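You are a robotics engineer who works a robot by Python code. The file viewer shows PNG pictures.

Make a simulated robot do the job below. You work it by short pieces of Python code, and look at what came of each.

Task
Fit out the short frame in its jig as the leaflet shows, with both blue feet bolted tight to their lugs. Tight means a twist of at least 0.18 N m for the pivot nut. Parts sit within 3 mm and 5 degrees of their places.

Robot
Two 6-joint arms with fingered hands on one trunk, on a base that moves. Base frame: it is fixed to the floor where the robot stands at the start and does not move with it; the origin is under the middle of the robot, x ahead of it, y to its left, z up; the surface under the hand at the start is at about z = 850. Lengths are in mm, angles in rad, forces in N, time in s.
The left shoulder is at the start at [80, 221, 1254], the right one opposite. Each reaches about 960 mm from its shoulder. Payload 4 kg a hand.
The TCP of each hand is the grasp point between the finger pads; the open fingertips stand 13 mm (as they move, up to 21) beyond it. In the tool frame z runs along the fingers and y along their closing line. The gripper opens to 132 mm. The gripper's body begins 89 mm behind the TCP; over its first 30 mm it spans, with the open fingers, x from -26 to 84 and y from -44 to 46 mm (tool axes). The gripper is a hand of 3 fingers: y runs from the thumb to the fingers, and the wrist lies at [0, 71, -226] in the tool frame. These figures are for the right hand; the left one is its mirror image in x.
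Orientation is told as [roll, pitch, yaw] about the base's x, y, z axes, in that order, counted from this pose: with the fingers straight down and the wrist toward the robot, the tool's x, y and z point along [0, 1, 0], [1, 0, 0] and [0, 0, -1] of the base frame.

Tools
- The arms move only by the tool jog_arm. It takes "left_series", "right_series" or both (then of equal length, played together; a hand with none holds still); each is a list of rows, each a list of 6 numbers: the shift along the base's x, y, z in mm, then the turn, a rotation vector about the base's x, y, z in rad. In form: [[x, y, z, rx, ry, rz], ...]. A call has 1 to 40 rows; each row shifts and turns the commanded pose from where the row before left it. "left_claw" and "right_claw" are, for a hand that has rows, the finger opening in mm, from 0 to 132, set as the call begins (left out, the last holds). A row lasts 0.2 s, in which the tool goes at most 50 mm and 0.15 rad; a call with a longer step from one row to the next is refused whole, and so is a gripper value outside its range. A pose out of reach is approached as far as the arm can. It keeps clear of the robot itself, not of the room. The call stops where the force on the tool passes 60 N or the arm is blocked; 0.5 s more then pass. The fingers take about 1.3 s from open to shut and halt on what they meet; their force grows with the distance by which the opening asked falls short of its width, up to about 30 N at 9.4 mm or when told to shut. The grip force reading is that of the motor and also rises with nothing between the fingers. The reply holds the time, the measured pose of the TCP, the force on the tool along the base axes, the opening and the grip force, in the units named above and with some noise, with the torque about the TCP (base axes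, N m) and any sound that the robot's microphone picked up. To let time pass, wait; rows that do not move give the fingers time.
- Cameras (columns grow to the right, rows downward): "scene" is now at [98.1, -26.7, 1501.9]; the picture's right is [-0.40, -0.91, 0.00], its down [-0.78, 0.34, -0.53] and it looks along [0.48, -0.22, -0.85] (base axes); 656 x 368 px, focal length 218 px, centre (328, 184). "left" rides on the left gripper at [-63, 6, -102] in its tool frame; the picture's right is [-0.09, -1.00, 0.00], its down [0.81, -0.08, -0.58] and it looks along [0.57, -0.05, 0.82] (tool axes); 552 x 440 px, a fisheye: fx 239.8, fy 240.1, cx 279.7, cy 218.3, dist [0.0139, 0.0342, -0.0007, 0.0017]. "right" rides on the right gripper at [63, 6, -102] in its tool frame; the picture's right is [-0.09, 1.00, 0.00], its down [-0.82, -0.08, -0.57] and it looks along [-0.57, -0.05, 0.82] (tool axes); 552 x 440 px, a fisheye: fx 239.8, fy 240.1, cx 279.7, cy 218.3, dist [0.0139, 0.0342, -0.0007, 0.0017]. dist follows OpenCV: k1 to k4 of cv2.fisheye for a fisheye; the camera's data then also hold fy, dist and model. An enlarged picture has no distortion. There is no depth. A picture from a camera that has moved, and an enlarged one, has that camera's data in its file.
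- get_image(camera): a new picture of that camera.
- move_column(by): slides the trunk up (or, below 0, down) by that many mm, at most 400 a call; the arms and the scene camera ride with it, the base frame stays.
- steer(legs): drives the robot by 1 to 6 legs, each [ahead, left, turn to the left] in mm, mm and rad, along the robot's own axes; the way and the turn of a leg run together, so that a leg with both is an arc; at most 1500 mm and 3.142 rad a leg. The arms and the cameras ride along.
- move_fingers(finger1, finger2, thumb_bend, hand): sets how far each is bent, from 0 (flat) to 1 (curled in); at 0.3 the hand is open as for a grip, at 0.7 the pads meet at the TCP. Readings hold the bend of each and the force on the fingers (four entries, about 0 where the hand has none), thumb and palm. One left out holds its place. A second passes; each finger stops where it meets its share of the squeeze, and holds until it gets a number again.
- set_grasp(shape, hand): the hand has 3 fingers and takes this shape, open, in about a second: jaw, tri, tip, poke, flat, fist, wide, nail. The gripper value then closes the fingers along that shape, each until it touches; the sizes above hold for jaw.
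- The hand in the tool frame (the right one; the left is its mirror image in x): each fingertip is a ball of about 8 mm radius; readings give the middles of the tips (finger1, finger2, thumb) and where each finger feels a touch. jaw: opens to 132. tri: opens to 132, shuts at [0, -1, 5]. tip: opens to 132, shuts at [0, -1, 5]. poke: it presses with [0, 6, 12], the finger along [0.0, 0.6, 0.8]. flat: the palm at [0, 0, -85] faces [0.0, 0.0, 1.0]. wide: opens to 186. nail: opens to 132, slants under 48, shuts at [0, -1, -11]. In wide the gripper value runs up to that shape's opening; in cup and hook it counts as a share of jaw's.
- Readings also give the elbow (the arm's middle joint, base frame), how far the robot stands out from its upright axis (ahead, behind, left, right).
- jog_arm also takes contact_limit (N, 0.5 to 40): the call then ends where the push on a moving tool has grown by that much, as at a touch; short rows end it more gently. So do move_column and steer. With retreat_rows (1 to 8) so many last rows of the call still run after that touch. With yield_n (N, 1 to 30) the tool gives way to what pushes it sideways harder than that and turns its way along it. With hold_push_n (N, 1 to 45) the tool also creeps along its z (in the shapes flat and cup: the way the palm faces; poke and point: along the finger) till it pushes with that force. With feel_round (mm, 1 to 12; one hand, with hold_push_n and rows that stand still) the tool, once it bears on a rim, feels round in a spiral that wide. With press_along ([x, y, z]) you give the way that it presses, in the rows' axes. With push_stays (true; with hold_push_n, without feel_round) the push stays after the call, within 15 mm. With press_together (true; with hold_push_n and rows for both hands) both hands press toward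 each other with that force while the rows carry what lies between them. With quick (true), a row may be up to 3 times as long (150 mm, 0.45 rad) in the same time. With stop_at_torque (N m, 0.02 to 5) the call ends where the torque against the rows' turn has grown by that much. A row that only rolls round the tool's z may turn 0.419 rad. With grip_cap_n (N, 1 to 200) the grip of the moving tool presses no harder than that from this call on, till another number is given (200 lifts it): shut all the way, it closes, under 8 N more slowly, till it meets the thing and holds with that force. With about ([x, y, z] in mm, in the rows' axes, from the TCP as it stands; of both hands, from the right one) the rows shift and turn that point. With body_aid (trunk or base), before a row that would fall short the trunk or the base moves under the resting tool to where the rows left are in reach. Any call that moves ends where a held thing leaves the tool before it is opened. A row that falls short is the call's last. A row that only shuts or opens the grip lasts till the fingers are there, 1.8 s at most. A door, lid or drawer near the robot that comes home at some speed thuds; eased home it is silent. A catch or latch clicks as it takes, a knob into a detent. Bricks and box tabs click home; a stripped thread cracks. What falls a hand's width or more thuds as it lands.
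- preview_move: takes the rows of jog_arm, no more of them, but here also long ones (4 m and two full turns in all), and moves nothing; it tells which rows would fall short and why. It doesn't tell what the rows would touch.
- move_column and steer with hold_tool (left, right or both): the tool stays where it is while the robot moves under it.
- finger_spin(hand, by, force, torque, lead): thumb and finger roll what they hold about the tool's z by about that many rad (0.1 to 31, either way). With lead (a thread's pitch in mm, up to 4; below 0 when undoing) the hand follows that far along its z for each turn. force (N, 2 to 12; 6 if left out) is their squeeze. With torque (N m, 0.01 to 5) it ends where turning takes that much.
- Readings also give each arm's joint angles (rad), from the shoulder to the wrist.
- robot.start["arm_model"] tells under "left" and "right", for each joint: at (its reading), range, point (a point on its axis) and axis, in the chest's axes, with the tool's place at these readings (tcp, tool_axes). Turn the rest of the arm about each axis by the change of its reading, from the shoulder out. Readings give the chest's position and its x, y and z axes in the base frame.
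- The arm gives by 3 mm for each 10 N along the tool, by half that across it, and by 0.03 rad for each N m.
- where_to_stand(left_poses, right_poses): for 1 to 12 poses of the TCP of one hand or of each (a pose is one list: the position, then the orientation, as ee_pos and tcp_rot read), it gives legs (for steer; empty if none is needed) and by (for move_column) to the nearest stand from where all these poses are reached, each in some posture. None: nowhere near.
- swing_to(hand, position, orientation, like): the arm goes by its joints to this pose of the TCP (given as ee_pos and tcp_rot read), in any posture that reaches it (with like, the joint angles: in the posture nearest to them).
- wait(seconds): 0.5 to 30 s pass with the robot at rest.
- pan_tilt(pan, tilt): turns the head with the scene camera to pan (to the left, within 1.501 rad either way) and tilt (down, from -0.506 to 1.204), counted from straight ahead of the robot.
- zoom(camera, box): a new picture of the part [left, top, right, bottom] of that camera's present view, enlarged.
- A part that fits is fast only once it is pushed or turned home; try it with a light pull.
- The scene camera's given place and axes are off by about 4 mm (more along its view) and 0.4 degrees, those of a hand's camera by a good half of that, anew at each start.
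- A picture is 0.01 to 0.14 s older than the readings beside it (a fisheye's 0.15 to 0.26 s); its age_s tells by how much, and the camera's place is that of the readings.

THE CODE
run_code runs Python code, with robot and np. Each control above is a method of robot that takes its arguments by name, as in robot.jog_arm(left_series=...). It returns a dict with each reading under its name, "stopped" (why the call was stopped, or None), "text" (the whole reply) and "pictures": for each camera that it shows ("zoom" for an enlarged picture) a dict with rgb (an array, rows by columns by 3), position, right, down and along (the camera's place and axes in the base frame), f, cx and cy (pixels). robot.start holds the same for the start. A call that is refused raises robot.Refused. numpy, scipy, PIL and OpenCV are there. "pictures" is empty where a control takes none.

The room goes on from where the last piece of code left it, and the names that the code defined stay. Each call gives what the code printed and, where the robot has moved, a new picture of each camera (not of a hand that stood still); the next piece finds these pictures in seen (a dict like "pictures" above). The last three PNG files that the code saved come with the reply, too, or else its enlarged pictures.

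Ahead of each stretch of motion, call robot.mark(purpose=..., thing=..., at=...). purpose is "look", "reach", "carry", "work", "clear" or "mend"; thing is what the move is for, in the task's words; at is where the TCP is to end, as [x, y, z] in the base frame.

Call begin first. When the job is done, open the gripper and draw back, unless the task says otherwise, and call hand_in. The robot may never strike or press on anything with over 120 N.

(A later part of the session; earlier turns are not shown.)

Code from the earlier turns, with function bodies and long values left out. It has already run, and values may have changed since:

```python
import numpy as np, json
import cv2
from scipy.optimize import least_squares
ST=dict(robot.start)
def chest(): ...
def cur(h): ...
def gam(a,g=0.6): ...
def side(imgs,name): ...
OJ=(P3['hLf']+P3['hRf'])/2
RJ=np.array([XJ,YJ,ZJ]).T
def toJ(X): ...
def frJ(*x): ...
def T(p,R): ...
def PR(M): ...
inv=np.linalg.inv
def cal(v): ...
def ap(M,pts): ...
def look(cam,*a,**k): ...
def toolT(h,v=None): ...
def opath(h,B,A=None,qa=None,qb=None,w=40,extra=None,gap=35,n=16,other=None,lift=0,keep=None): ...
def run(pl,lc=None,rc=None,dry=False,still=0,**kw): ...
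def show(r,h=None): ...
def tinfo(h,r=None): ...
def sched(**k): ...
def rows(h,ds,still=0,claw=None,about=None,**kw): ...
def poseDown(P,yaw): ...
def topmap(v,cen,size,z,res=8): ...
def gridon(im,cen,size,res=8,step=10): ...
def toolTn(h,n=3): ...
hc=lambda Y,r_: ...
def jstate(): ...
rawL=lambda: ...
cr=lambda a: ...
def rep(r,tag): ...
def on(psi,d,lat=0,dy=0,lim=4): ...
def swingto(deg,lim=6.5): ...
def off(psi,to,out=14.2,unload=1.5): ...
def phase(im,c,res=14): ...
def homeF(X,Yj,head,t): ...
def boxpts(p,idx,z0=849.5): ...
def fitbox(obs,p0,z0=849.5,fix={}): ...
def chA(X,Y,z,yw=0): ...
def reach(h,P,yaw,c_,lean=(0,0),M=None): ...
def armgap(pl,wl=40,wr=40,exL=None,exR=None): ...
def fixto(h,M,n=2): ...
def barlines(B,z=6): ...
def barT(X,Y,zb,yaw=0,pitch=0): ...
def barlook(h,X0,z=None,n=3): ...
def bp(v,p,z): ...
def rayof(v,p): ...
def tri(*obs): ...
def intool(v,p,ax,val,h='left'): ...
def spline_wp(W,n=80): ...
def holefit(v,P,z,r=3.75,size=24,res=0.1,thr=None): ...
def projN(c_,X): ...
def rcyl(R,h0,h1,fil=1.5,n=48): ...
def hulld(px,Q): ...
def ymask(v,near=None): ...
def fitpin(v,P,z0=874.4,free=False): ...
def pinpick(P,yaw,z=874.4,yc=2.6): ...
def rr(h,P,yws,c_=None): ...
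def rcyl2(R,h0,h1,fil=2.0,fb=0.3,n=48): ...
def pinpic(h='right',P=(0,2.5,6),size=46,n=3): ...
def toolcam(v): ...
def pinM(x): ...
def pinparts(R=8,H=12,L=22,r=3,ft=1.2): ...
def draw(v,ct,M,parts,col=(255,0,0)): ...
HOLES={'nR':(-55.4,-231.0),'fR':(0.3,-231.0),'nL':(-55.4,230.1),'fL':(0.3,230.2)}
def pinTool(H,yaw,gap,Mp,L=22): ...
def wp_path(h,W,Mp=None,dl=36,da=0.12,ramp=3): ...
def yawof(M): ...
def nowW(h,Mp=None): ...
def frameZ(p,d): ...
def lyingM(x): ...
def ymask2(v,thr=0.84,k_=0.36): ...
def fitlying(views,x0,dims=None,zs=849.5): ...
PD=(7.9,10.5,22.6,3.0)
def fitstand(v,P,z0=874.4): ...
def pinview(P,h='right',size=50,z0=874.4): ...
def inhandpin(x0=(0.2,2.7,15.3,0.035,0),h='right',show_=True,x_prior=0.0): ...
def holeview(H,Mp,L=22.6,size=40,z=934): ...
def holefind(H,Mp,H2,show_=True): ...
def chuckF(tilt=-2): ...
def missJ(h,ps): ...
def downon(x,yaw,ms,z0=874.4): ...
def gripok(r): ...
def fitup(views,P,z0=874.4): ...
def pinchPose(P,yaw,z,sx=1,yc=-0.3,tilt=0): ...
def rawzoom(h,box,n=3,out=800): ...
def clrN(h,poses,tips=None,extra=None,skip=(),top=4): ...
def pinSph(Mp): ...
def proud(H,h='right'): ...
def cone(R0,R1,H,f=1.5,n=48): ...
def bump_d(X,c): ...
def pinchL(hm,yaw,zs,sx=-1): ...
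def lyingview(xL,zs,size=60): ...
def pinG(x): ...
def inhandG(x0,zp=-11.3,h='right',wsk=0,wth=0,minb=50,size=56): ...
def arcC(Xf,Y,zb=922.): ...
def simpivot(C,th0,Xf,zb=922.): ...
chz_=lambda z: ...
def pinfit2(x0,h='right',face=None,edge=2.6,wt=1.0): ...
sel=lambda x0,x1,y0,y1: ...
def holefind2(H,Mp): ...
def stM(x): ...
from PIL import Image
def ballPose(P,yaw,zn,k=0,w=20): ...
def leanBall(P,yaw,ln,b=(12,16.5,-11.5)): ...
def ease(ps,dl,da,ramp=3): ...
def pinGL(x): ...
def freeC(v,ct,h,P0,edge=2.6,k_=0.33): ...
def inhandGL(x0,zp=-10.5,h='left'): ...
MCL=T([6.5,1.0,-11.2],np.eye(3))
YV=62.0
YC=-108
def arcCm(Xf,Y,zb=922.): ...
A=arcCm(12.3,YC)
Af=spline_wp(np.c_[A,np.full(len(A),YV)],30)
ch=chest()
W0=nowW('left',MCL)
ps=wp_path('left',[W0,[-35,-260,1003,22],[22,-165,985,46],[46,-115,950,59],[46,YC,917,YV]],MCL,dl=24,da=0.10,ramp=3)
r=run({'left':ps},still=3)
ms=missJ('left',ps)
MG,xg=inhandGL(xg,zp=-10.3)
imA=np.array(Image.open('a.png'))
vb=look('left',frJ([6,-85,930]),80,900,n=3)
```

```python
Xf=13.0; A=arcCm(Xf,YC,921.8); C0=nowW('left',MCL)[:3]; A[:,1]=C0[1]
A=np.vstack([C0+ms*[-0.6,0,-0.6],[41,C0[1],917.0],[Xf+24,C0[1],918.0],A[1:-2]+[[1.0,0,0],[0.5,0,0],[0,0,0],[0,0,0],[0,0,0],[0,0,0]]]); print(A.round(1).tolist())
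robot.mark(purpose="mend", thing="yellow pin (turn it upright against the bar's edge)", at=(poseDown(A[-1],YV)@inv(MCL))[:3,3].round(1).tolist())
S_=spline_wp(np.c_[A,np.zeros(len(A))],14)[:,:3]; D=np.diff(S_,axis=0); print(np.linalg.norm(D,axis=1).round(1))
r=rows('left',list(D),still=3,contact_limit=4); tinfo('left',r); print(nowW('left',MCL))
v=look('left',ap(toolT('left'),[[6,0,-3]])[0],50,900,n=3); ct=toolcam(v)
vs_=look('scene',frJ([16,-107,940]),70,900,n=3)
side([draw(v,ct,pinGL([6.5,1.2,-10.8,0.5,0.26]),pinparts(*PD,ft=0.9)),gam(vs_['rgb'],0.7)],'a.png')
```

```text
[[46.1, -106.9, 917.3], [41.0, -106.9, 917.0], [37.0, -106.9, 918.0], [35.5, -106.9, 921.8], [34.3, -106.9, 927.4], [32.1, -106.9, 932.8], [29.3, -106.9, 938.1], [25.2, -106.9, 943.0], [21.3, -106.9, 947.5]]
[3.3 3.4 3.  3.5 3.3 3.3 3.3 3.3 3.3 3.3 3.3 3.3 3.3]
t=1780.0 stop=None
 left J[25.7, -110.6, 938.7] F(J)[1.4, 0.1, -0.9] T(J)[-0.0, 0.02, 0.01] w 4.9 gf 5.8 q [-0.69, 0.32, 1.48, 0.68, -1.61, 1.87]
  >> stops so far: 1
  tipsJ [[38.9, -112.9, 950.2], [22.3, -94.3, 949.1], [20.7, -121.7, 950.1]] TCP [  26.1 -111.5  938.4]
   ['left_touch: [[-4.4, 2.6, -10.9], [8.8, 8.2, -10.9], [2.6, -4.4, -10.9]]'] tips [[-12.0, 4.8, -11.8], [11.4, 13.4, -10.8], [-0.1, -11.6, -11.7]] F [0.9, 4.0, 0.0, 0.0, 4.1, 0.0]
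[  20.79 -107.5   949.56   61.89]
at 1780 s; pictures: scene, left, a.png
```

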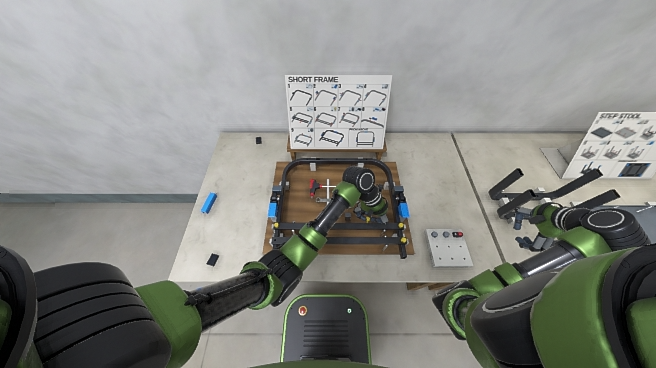

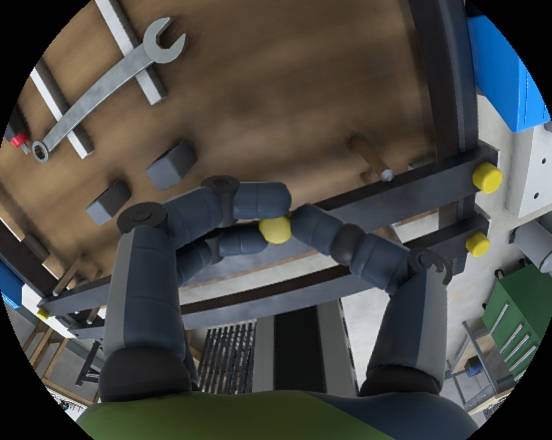

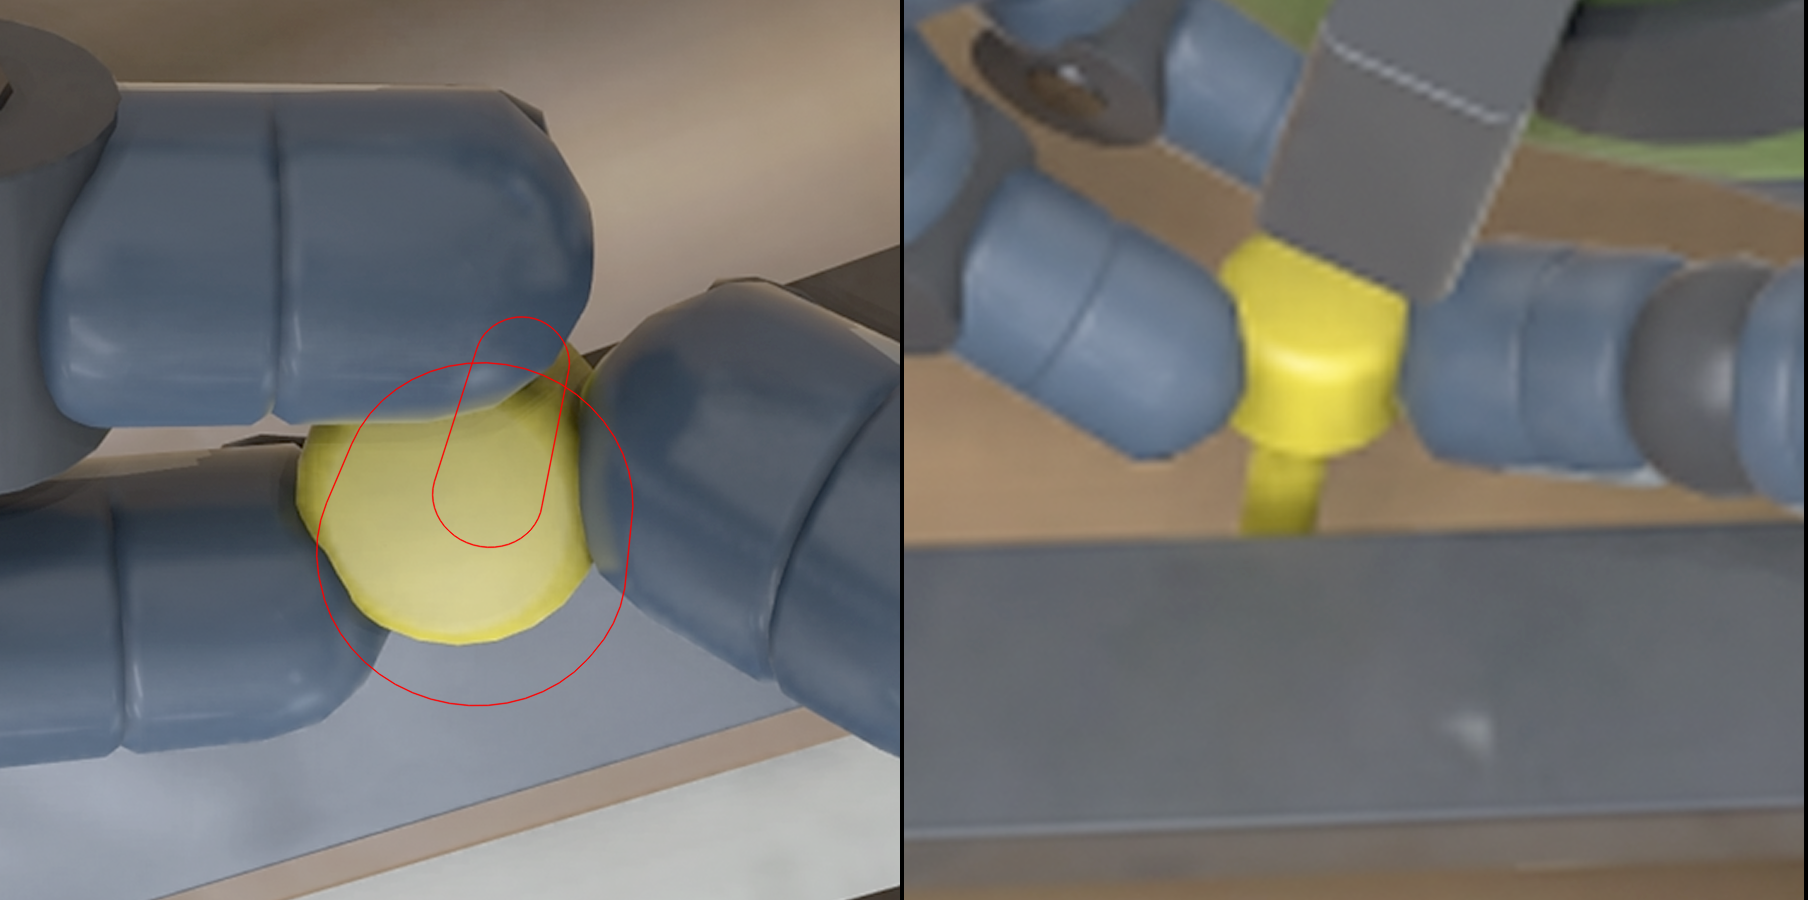

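```python
r=rows('left',[(-2,0,1.8),(-2,0,1.6),(-1.7,0,1.2),(-1.3,0,0.7)],still=3,contact_limit=4); tinfo('left',r); print(nowW('left',MCL))
Mt=toolT('left'); v=look('left',ap(Mt,[[4,2,-6]])[0],40,900,n=4); ct=toolcam(v); Mt=toolT('left',v)
vs_=look('scene',frJ([16,-107,940]),60,900,n=4); vr_=look('right',frJ([16,-107,940]),90,900,n=3)
side([draw(v,ct,pinM([3.3,3,-6.5,0,0]),pinparts(*PD,ft=0.9)),draw(vs_,cal(vs_),Mt@pinM([3.3,3,-6.5,0,0]),pinparts(*PD,ft=0.9))],'a.png')
side([draw(vr_,cal(vr_),Mt@pinM([3.3,3,-6.5,0,0]),pinparts(*PD,ft=0.9))],'b.png')
```

```text
t=1781.6 stop=None
 left J[18.2, -111.8, 943.6] F(J)[-0.0, -0.6, 0.5] T(J)[-0.01, 0.03, 0.02] w 4.9 gf 5.5 q [-0.7, 0.31, 1.51, 0.68, -1.62, 1.89]
  >> stops so far: 1
  tipsJ [[30.7, -113.3, 956.6], [14.7, -94.7, 954.3], [13.0, -122.1, 955.3]] TCP [  18.4 -111.9  943.6]
   ['left_touch: [[-3.7, 4.3, -13.1], [8.3, 8.4, -11.1], [1.9, -5.1, -12.4]]'] tips [[-11.5, 4.5, -13.0], [11.4, 13.4, -10.8], [-0.1, -11.6, -11.7]] F [0.8, 4.5, 0.0, 0.1, 4.2, 0.0]
[  13.14 -107.91  954.72   61.88]
at 1782 s; pictures: scene, left, a.png, b.png
```

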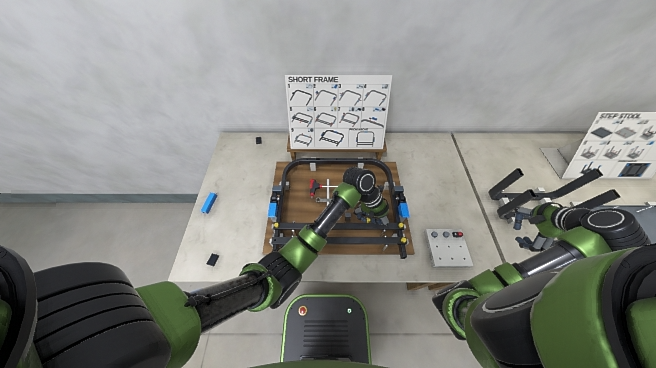

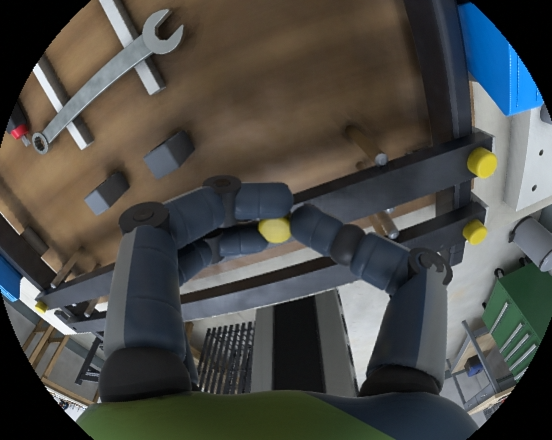

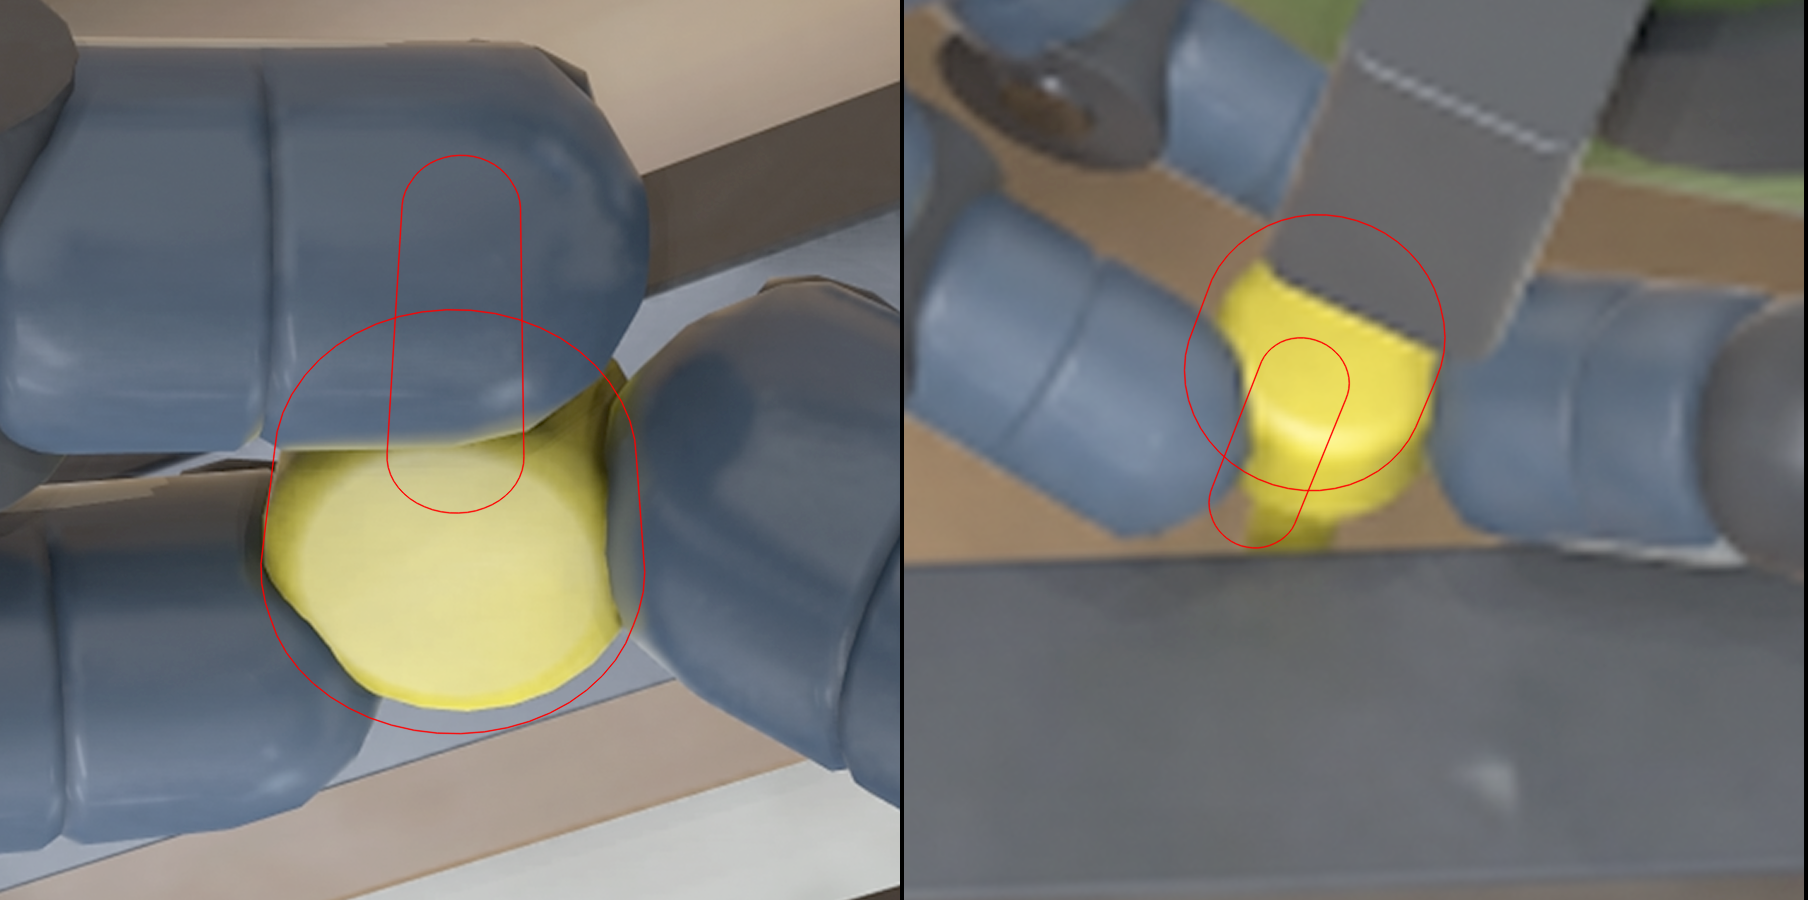

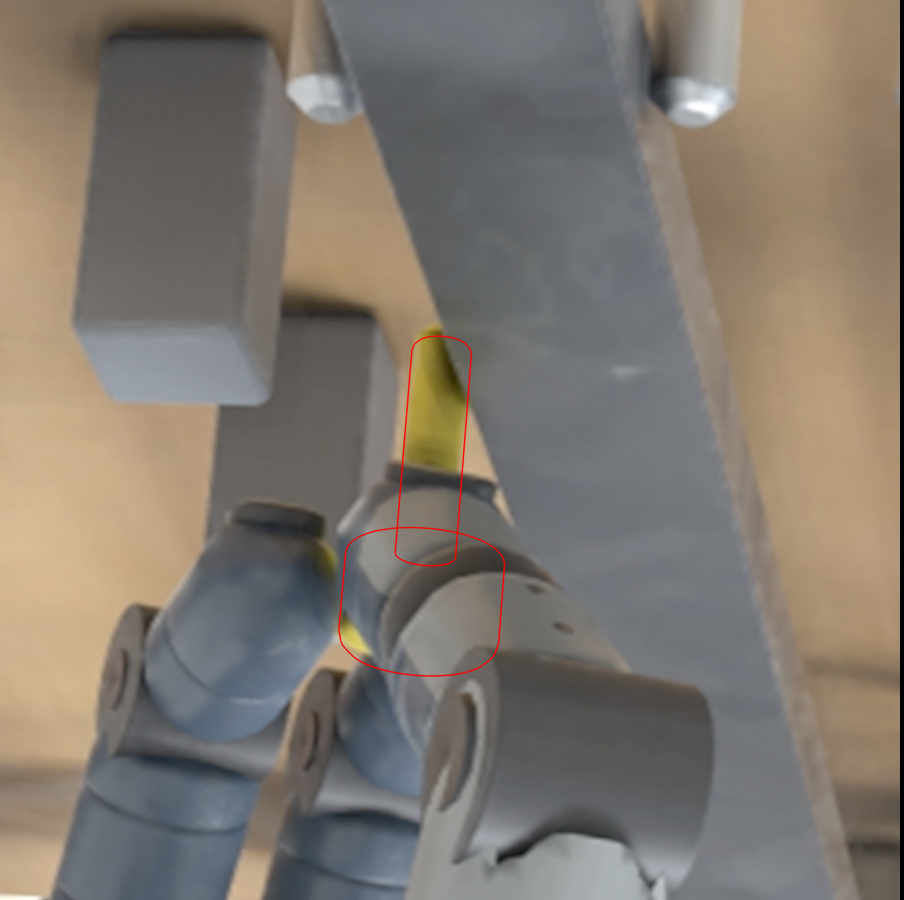

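```python
robot.mark(purpose="carry", thing="yellow pin", at=frJ([-50,236,935]).tolist())
r=rows('left',[(1.5,0,2),(1,0.5,6),(-1,3,8),(-2,4,5)],still=3); tinfo('left',r)
Mt=toolTn('left'); v=look('left',ap(Mt,[[4,2,-6]])[0],40,900,n=4); ct=toolcam(v); Mt=toolT('left',v); Pm=ap(Mt,[[3.3,3,4]])[0]
vs_=look('scene',Pm,50,900,n=5); vr_=look('right',Pm,50,900,n=5); x0=[3.0,3,-6.2,0,0]
side([draw(vr_,cal(vr_),Mt@pinM(x0),pinparts(*PD,ft=0.9)),draw(vs_,cal(vs_),Mt@pinM(x0),pinparts(*PD,ft=0.9))],'a.png')
```

```text
t=1783.1 stop=None
 left J[19.4, -105.0, 963.3] F(J)[0.5, 0.4, -0.1] T(J)[0.02, -0.01, -0.02] w 4.9 gf 6.0 q [-0.69, 0.3, 1.58, 0.69, -1.68, 1.92]
  >> stops so far: 1
  tipsJ [[32.1, -106.6, 976.3], [16.1, -88.0, 974.0], [14.4, -115.4, 976.1]] TCP [  19.9 -105.2  963.3]
   ['left_touch: [[-4.6, 3.8, -13.7], [7.8, 7.9, -11.4], [1.8, -4.9, -12.1]]'] tips [[-11.5, 4.5, -13.0], [11.4, 13.4, -10.8], [0.0, -11.6, -12.8]] F [1.0, 4.7, 0.1, 0.0, 4.5, 0.0]
at 1783 s; pictures: scene, left, a.png
```

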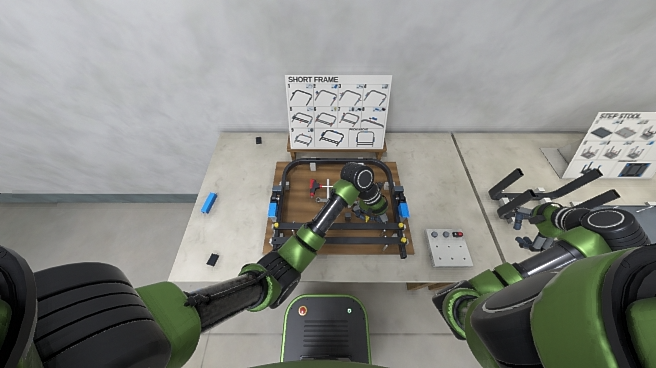

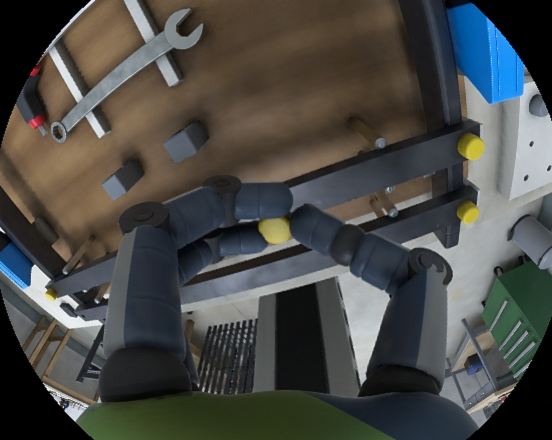

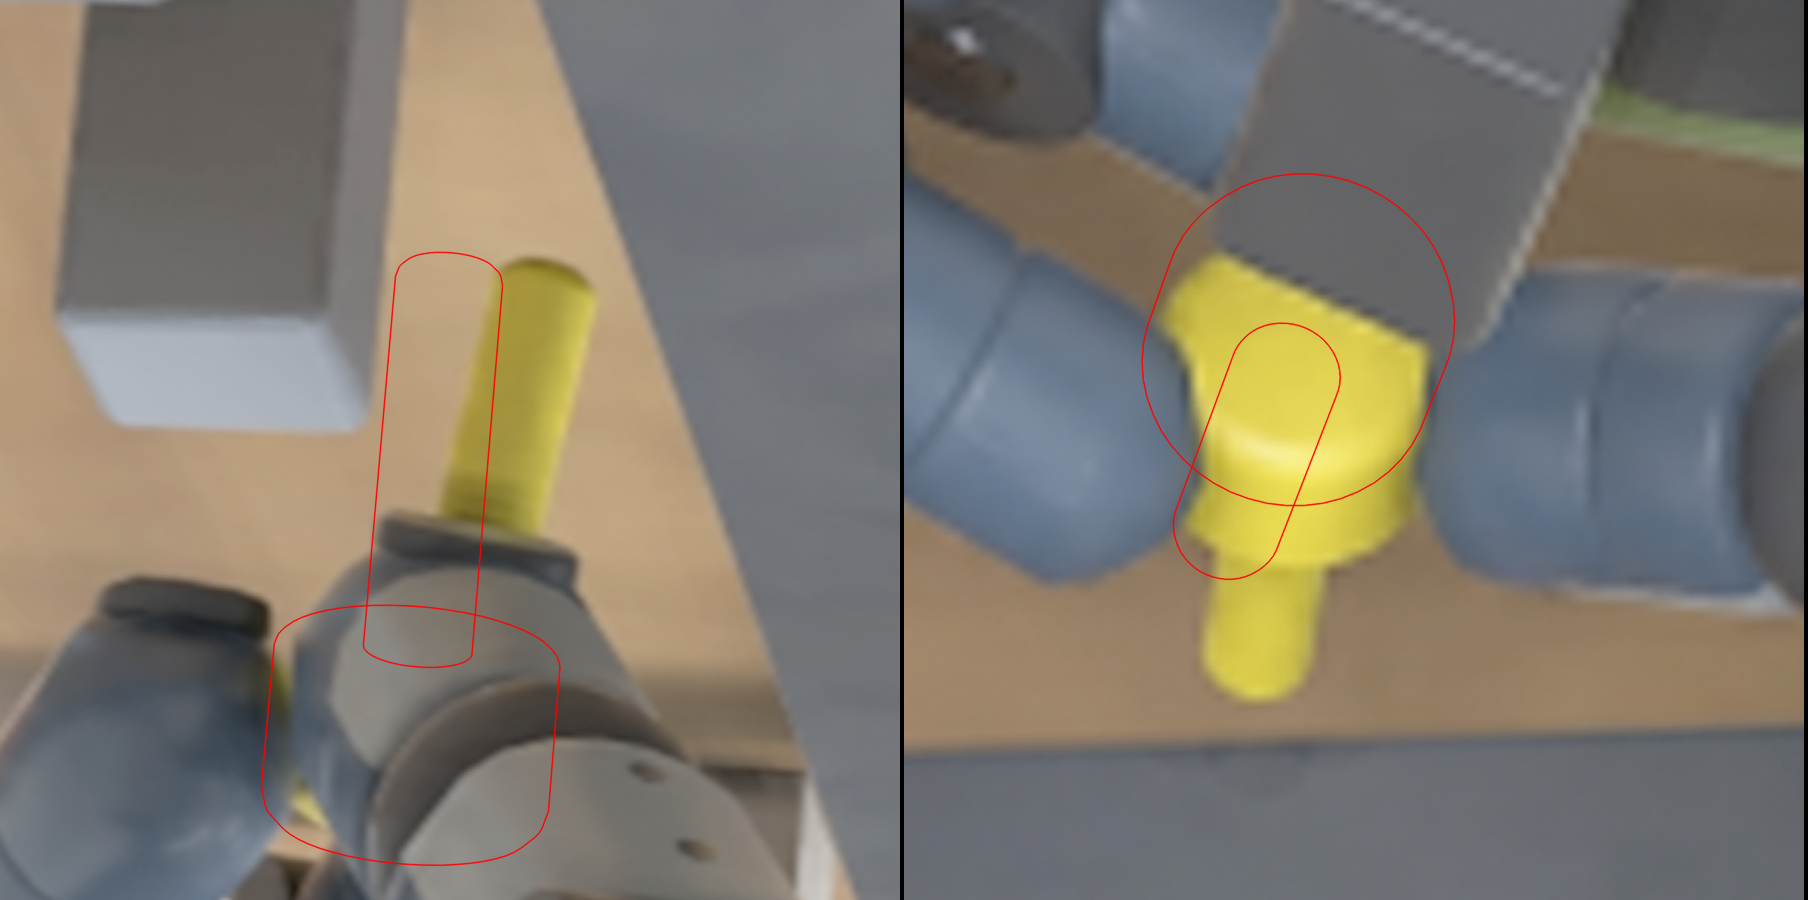

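```python
a_,b_=pinparts(*PD,ft=0.9)
cR=ymask2(vr_,k_=0.4); cR=cR[cR[:,1]<490][::4]
cS=ymask2(vs_,k_=0.4); cS1=cS[cS[:,1]>585][::4]; cS2=cS[(cS[:,1]>500)&(cS[:,1]<575)&((cS[:,0]>335)|((cS[:,0]<300)&(cS[:,1]>530)))][::4]
cL=ymask2(v,k_=0.3); im=gam(v['rgb'],0.6).copy(); cL1=cL[(cL[:,1]>cL[:,1].max()-75)&(cL[:,0]>385)][::6]
TT=np.array(ST['left_touch'],float); cr,cs=cal(vr_),cal(vs_)
def res(x):
    M=pinM(x); W=Mt@M; L=ap(inv(M),TT)
    return np.r_[hulld(projN(cr,ap(W,b_))+x[5:7],cR)/2.5,hulld(projN(cs,ap(W,b_))+x[7:9],cS1)/3,hulld(projN(cs,ap(W,a_))+x[7:9],cS2)/3,hulld(projN(ct,ap(M,a_)),cL1)/3,(np.hypot(L[:,0],L[:,1])-7.7)/0.5,(x[2]+6.6)/1.0,x[5:]/200]
s=least_squares(res,[3,3,-6.2,0,0.1,40,0,0,50],x_scale=[1,1,1,.03,.03,10,10,10,10],loss='soft_l1'); xp=s.x; Mpin=pinM(xp); W=Mt@Mpin
print(xp.round(2),np.degrees(xp[3:5]).round(1),'rms',np.sqrt(np.mean(s.fun**2)).round(2),'axis J',np.degrees(RJ.T@W[:3,2])[:2].round(1),'tip in tool',ap(Mpin,[[0,0,22.6]])[0].round(2))
def drawo(v_,c_,M,off):
    c2=dict(c_); c2['cx']=c_['cx']+off[0]; c2['cy']=c_['cy']+off[1]; return draw(v_,c2,M,(a_,b_))
o=draw(v,ct,Mpin,(a_,b_))
for p in cL1: cv2.circle(o,(int(p[0]),int(p[1])),2,(0,255,0),-1)
side([cv2.resize(i_,(640,640),interpolation=cv2.INTER_AREA) for i_ in(o,drawo(vr_,cr,W,xp[5:7]),drawo(vs_,cs,W,xp[7:9]))],'a.png')
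```

```text
[ 3.55  2.13 -5.58  0.12  0.1  29.48 30.78 -6.12 55.94] [6.9 5.8] rms 1.74 axis J [-8.2 -3.5] tip in tool [ 5.85 -0.58 16.74]
at 1783 s; pictures: a.png
```

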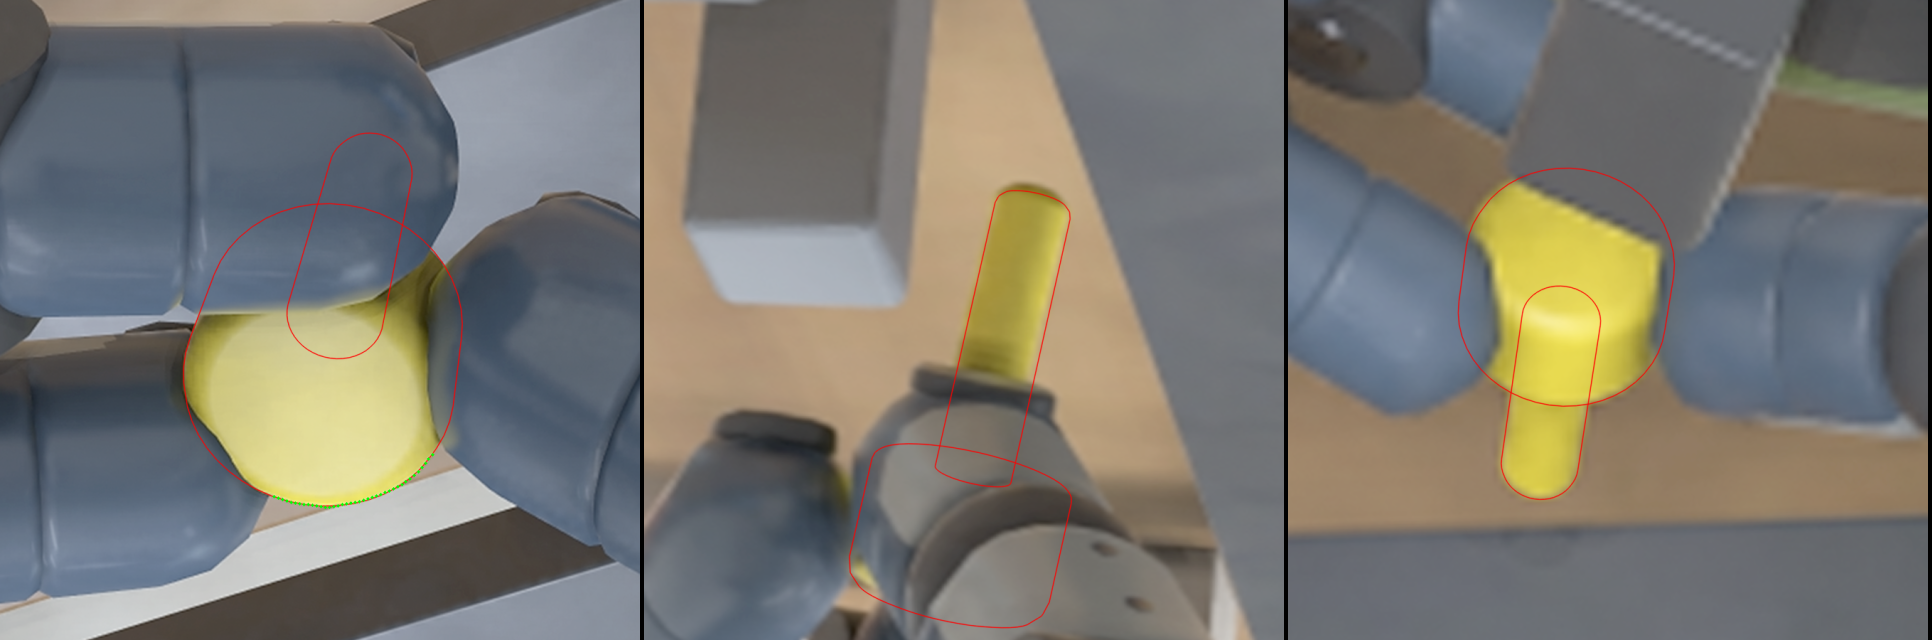

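```python
H=HOLES['nL']
for yw in(95,102,110,118):
    print(yw,[reach('left',None,yw,ch,M=pinTool(H,yw,g,Mpin,22.6))[0] for g in(30,5,-18)])
YH=102; W0=nowW('left',Mpin); print(W0)
psL=wp_path('left',[W0,[10,-50,982,66],[-25,100,988,84],[-50,205,978,99],[H[0],H[1],963.5,YH]],Mpin,dl=22,ramp=3)
MhR=poseDown([40,-5,985],250); m,qbR=reach('right',None,250,ch,M=MhR); print(m,qbR)
psR=ease(opath('right',PR(MhR),qb=np.array(qbR),w=20,gap=60),38,0.12,3); print(len(psL),len(psR))
pl=sched(left=(psL,0),right=(psR,4)); clrN('left',psL,extra=pinSph(Mpin)); clrN('right',psR); print(armgap(pl)); run(pl,dry=True)
```

```text
95 [0.16, 0.13, 0.12]
102 [0.14, 0.12, 0.11]
110 [0.13, 0.11, 0.09]
118 [0.12, 0.09, 0.08]
[  17.72 -101.63  968.87   62.27]
0.44 [-0.3, -0.01, 0.0, 2.04, 0.54, -1.57, 2.34]
20 19
 clear left [('bar2', (6.7, 19, 62)), ('bar1', (12.4, 0, 62)), ('stopsL', (13.8, 19, 62)), ('tubeL', (17.5, 19, 62))]
 clear right [('bar1', (52.5, 18, 55)), ('footR', (75.0, 11, 54)), ('bar2', (81.2, 18, 55)), ('pinfR', (83.1, 11, 53))]
[224, 226, 229, 234, 242, 249, 252, 254, 255, 258, 262, 268, 276, 285, 295, 297, 281, 259, 231, 201, 174, 157, 148]
 left: 22 rows, ik err 0.0000, margins [1.18 0.12 0.27 2.17 0.23 0.98], end q [-0.   -0.34  0.    2.28  0.55 -1.69  1.89], elbow zmin 1090
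 right: 22 rows, ik err 0.0000, margins [0.76 0.44 0.37 2.23 0.15 0.62], end q [-0.29 -0.01  0.    2.05  0.54 -1.57  2.34], elbow zmin 1090
every row is in reach
at 1783 s; pictures: scene
```

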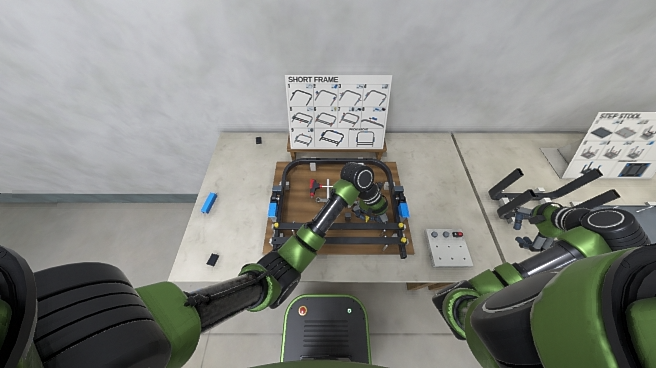

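```python
robot.mark(purpose="carry", thing="yellow pin", at=pinTool(H,YH,-17,Mpin,22.6)[:3,3].round(1).tolist())
r=run(pl,still=3); tinfo('left',r); ms=missJ('left',psL)
def holeviews(H,size=46):
    Mt=toolTn('left'); W=Mt@Mpin; P=frJ([H[0],H[1],940]); print(' tip by left',toJ(ap(W,[[0,0,22.6]])[0]).round(2),'axis',np.degrees(RJ.T@W[:3,2])[:2].round(1))
    vr=look('right',P,size,900,n=5); vs=look('scene',P,size,900,n=5); vl=look('left',P,size,900,n=3)
    return W,vr,vs,vl
W,vr_,vs_,vl_=holeviews(H)
hc=np.array([[H[0]+3.5*np.cos(a),H[1]+3.5*np.sin(a),934] for a in np.linspace(0,6.28,40)])@RJ.T+OJ
def dd(v_): 
    im=draw(v_,cal(v_),W,(b_,)); cv2.polylines(im,[np.round(projN(cal(v_),hc)).astype(np.int32)],True,(0,255,0),1); return im
side([dd(vr_),dd(vs_)],'a.png'); side([dd(vl_)],'b.png')
```

```text
left: 22 rows, ik err 0.0000, margins [1.18 0.12 0.27 2.17 0.23 0.98], end q [-0.   -0.34  0.    2.28  0.55 -1.69  1.89], elbow zmin 1090
 right: 22 rows, ik err 0.0000, margins [0.76 0.44 0.37 2.23 0.15 0.62], end q [-0.29 -0.01  0.    2.05  0.54 -1.57  2.34], elbow zmin 1090
t=1789.1 stop=None
 left J[-53.3, 229.3, 960.1] F(J)[0.5, -0.0, -0.4] T(J)[0.0, -0.03, -0.01] w 4.6 gf 6.1 q [-0.02, -0.35, 2.3, 0.54, -1.68, 1.89]
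 right J[38.1, -6.1, 984.3] F(J)[0.7, 0.6, 0.1] T(J)[-0.01, 0.01, -0.01] w 19.8 gf 0.0 q [-0.28, -0.02, 2.06, 0.55, -1.57, 2.33]
  >> stops so far: 1
  left J [-53.3 229.3 960.1]  miss(J) [-1.7 -0.5  2. ] rot miss [-1. -6. -0.]
  right J [ 38.1  -6.1 984.3]  miss(J) [-1.9 -1.1 -0.7] rot miss [ 0. -1. -0.]
  tipsJ [[-43.3, 233.3, 974.0], [-68.0, 237.5, 970.1], [-50.6, 215.7, 969.4]] TCP [-52.8 229.4 959.6]
   ['left_touch: [[-5.0, 3.1, -12.3], [8.8, 8.0, -10.9], [1.9, -4.3, -11.6]]'] tips [[-11.6, 3.4, -12.9], [12.1, 12.3, -10.4], [-0.5, -12.6, -11.4]] F [0.8, 4.6, 0.0, 0.0, 4.5, 0.1]
 tip by left [-57.09 230.03 942.39] axis [0.2 0.1]
at 1789 s; pictures: scene, right, left, a.png, b.png
```

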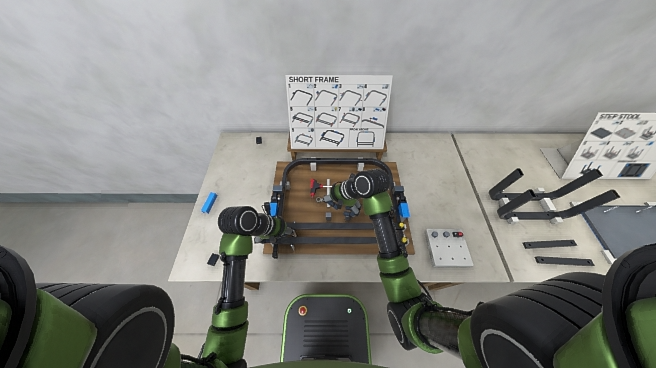

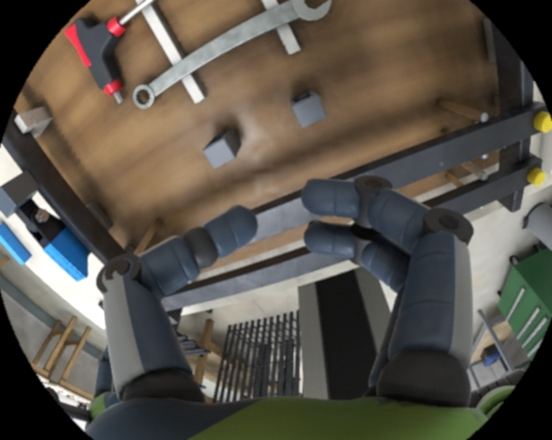

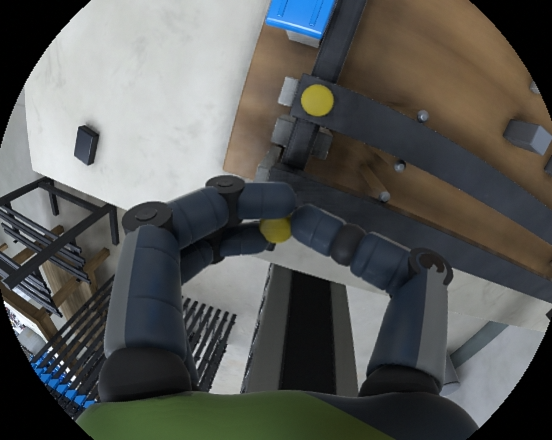

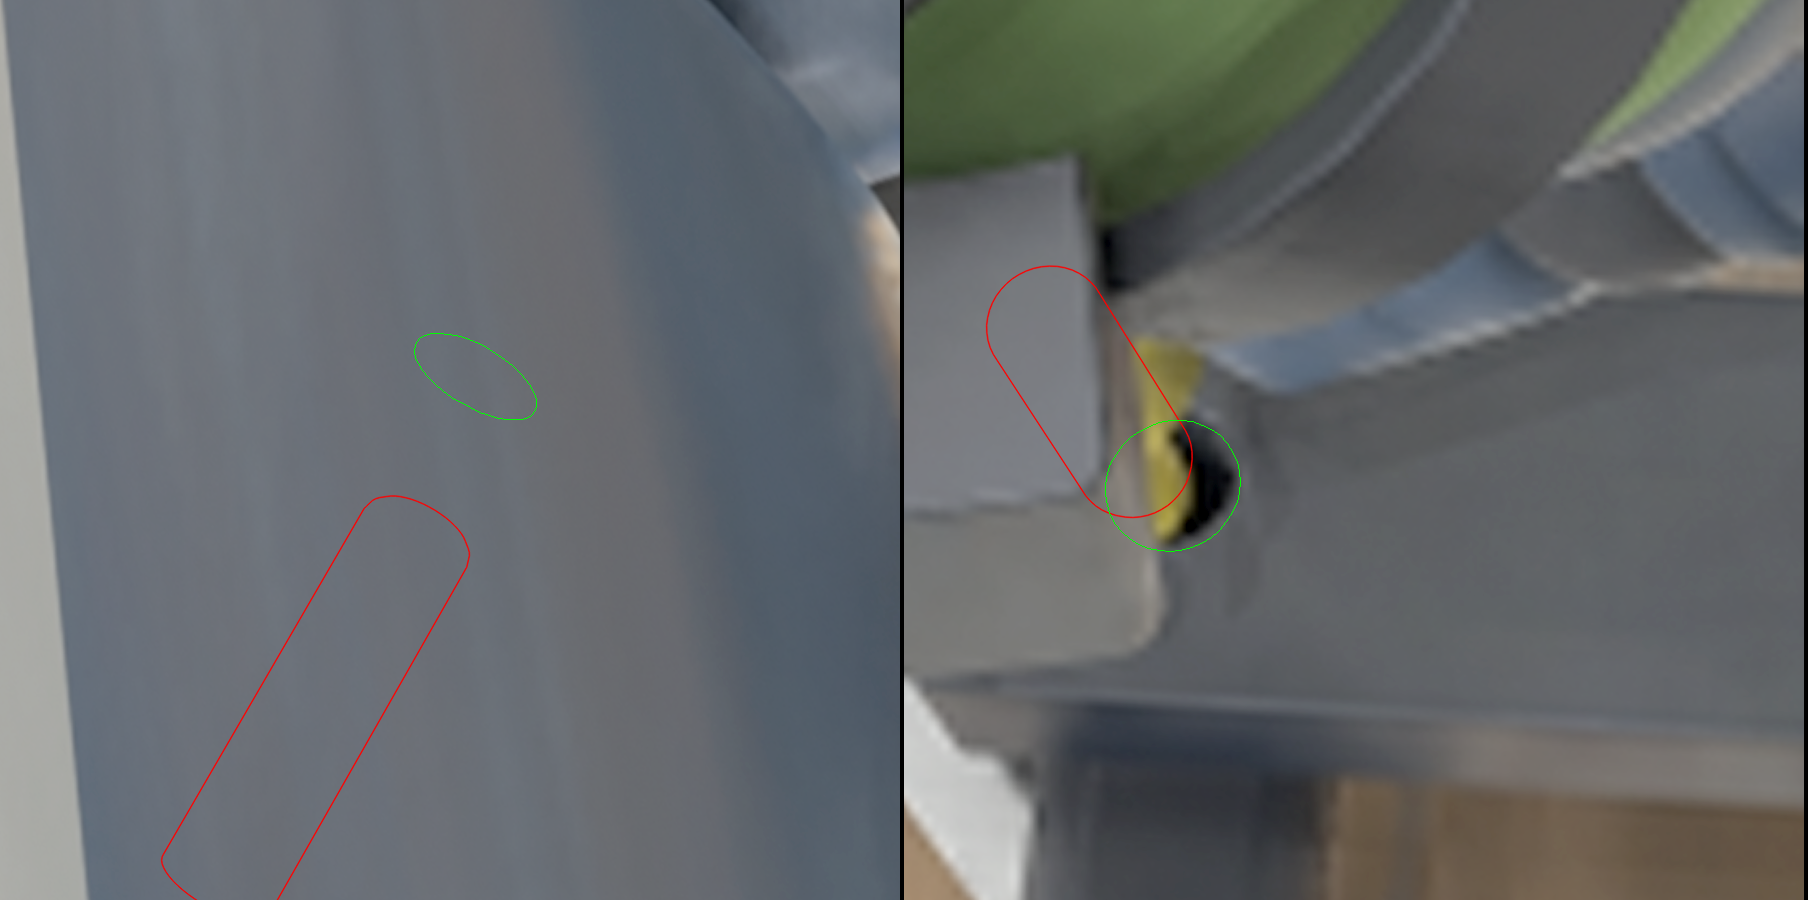

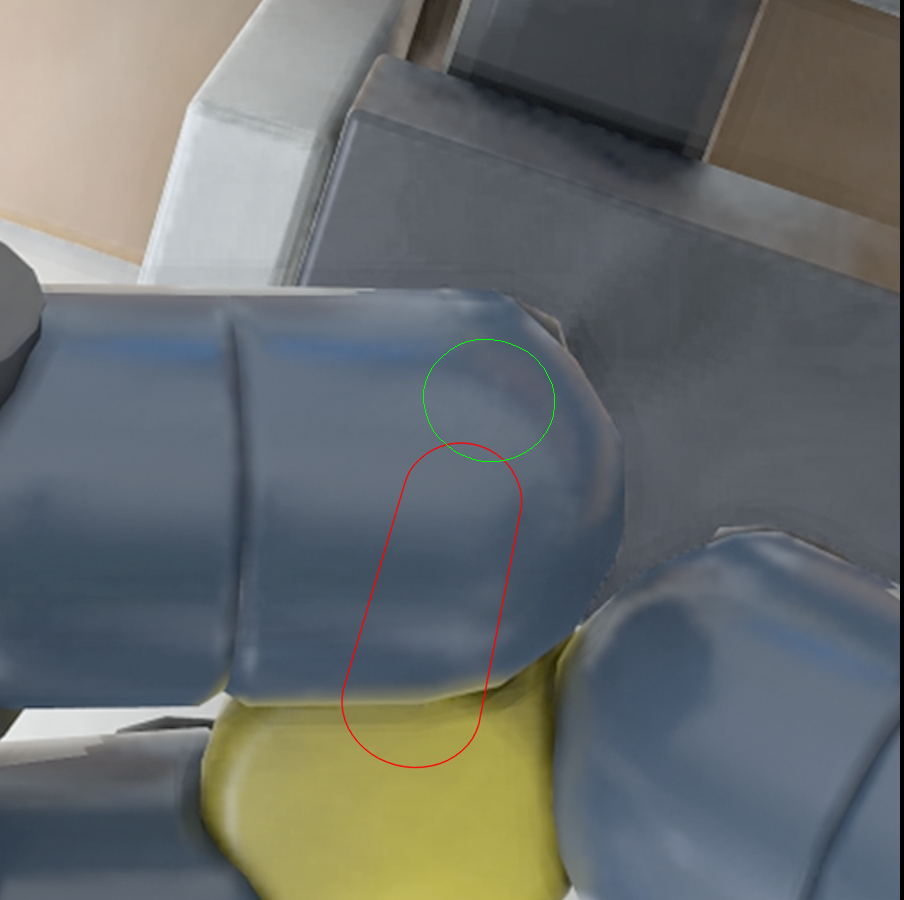

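```python
W0=nowW('right'); psR=wp_path('right',[W0,[52,16,978,249],[60,37,968,248]],dl=14,ramp=2)
pl=sched(right=(psR,0),left=([cur('left')],0)); print(armgap(pl)); clrN('right',psR)
robot.mark(purpose="reach", thing="left grey end cap", at=frJ([62,37,875]).tolist())
r=run({'right':psR},rc=40,still=3)
W,vr_,vs_,vl_=holeviews(H)
side([dd(vr_),dd(vs_)],'a.png')
```

```text
[148, 147, 144, 140, 135, 131, 130]
 clear right [('bar1', (43.8, 6, 55)), ('caps', (67.8, 6, 54)), ('bar2', (79.3, 0, 55)), ('spanner', (97.6, 6, 58))]
 right: 6 rows, ik err 0.0000, margins [1.49 0.45 0.52 2.32 0.44 0.59], end q [-0.38  0.06  0.    1.92  0.49 -1.46  2.41], elbow zmin 1091
t=1791.0 stop=None
 right J[61.3, 38.2, 969.2] F(J)[-0.8, 0.6, 0.3] T(J)[-0.04, 0.01, -0.01] w 39.3 gf 0.1 q [-0.38, 0.06, 1.92, 0.48, -1.47, 2.41]
  >> stops so far: 1
  right J [ 61.3  38.2 969.2]  miss(J) [1.7 1.3 1.2] rot miss [-4.  3.  3.]
 tip by left [-57.39 229.99 942.1 ] axis [0.2 0. ]
at 1791 s; pictures: scene, right, a.png
```

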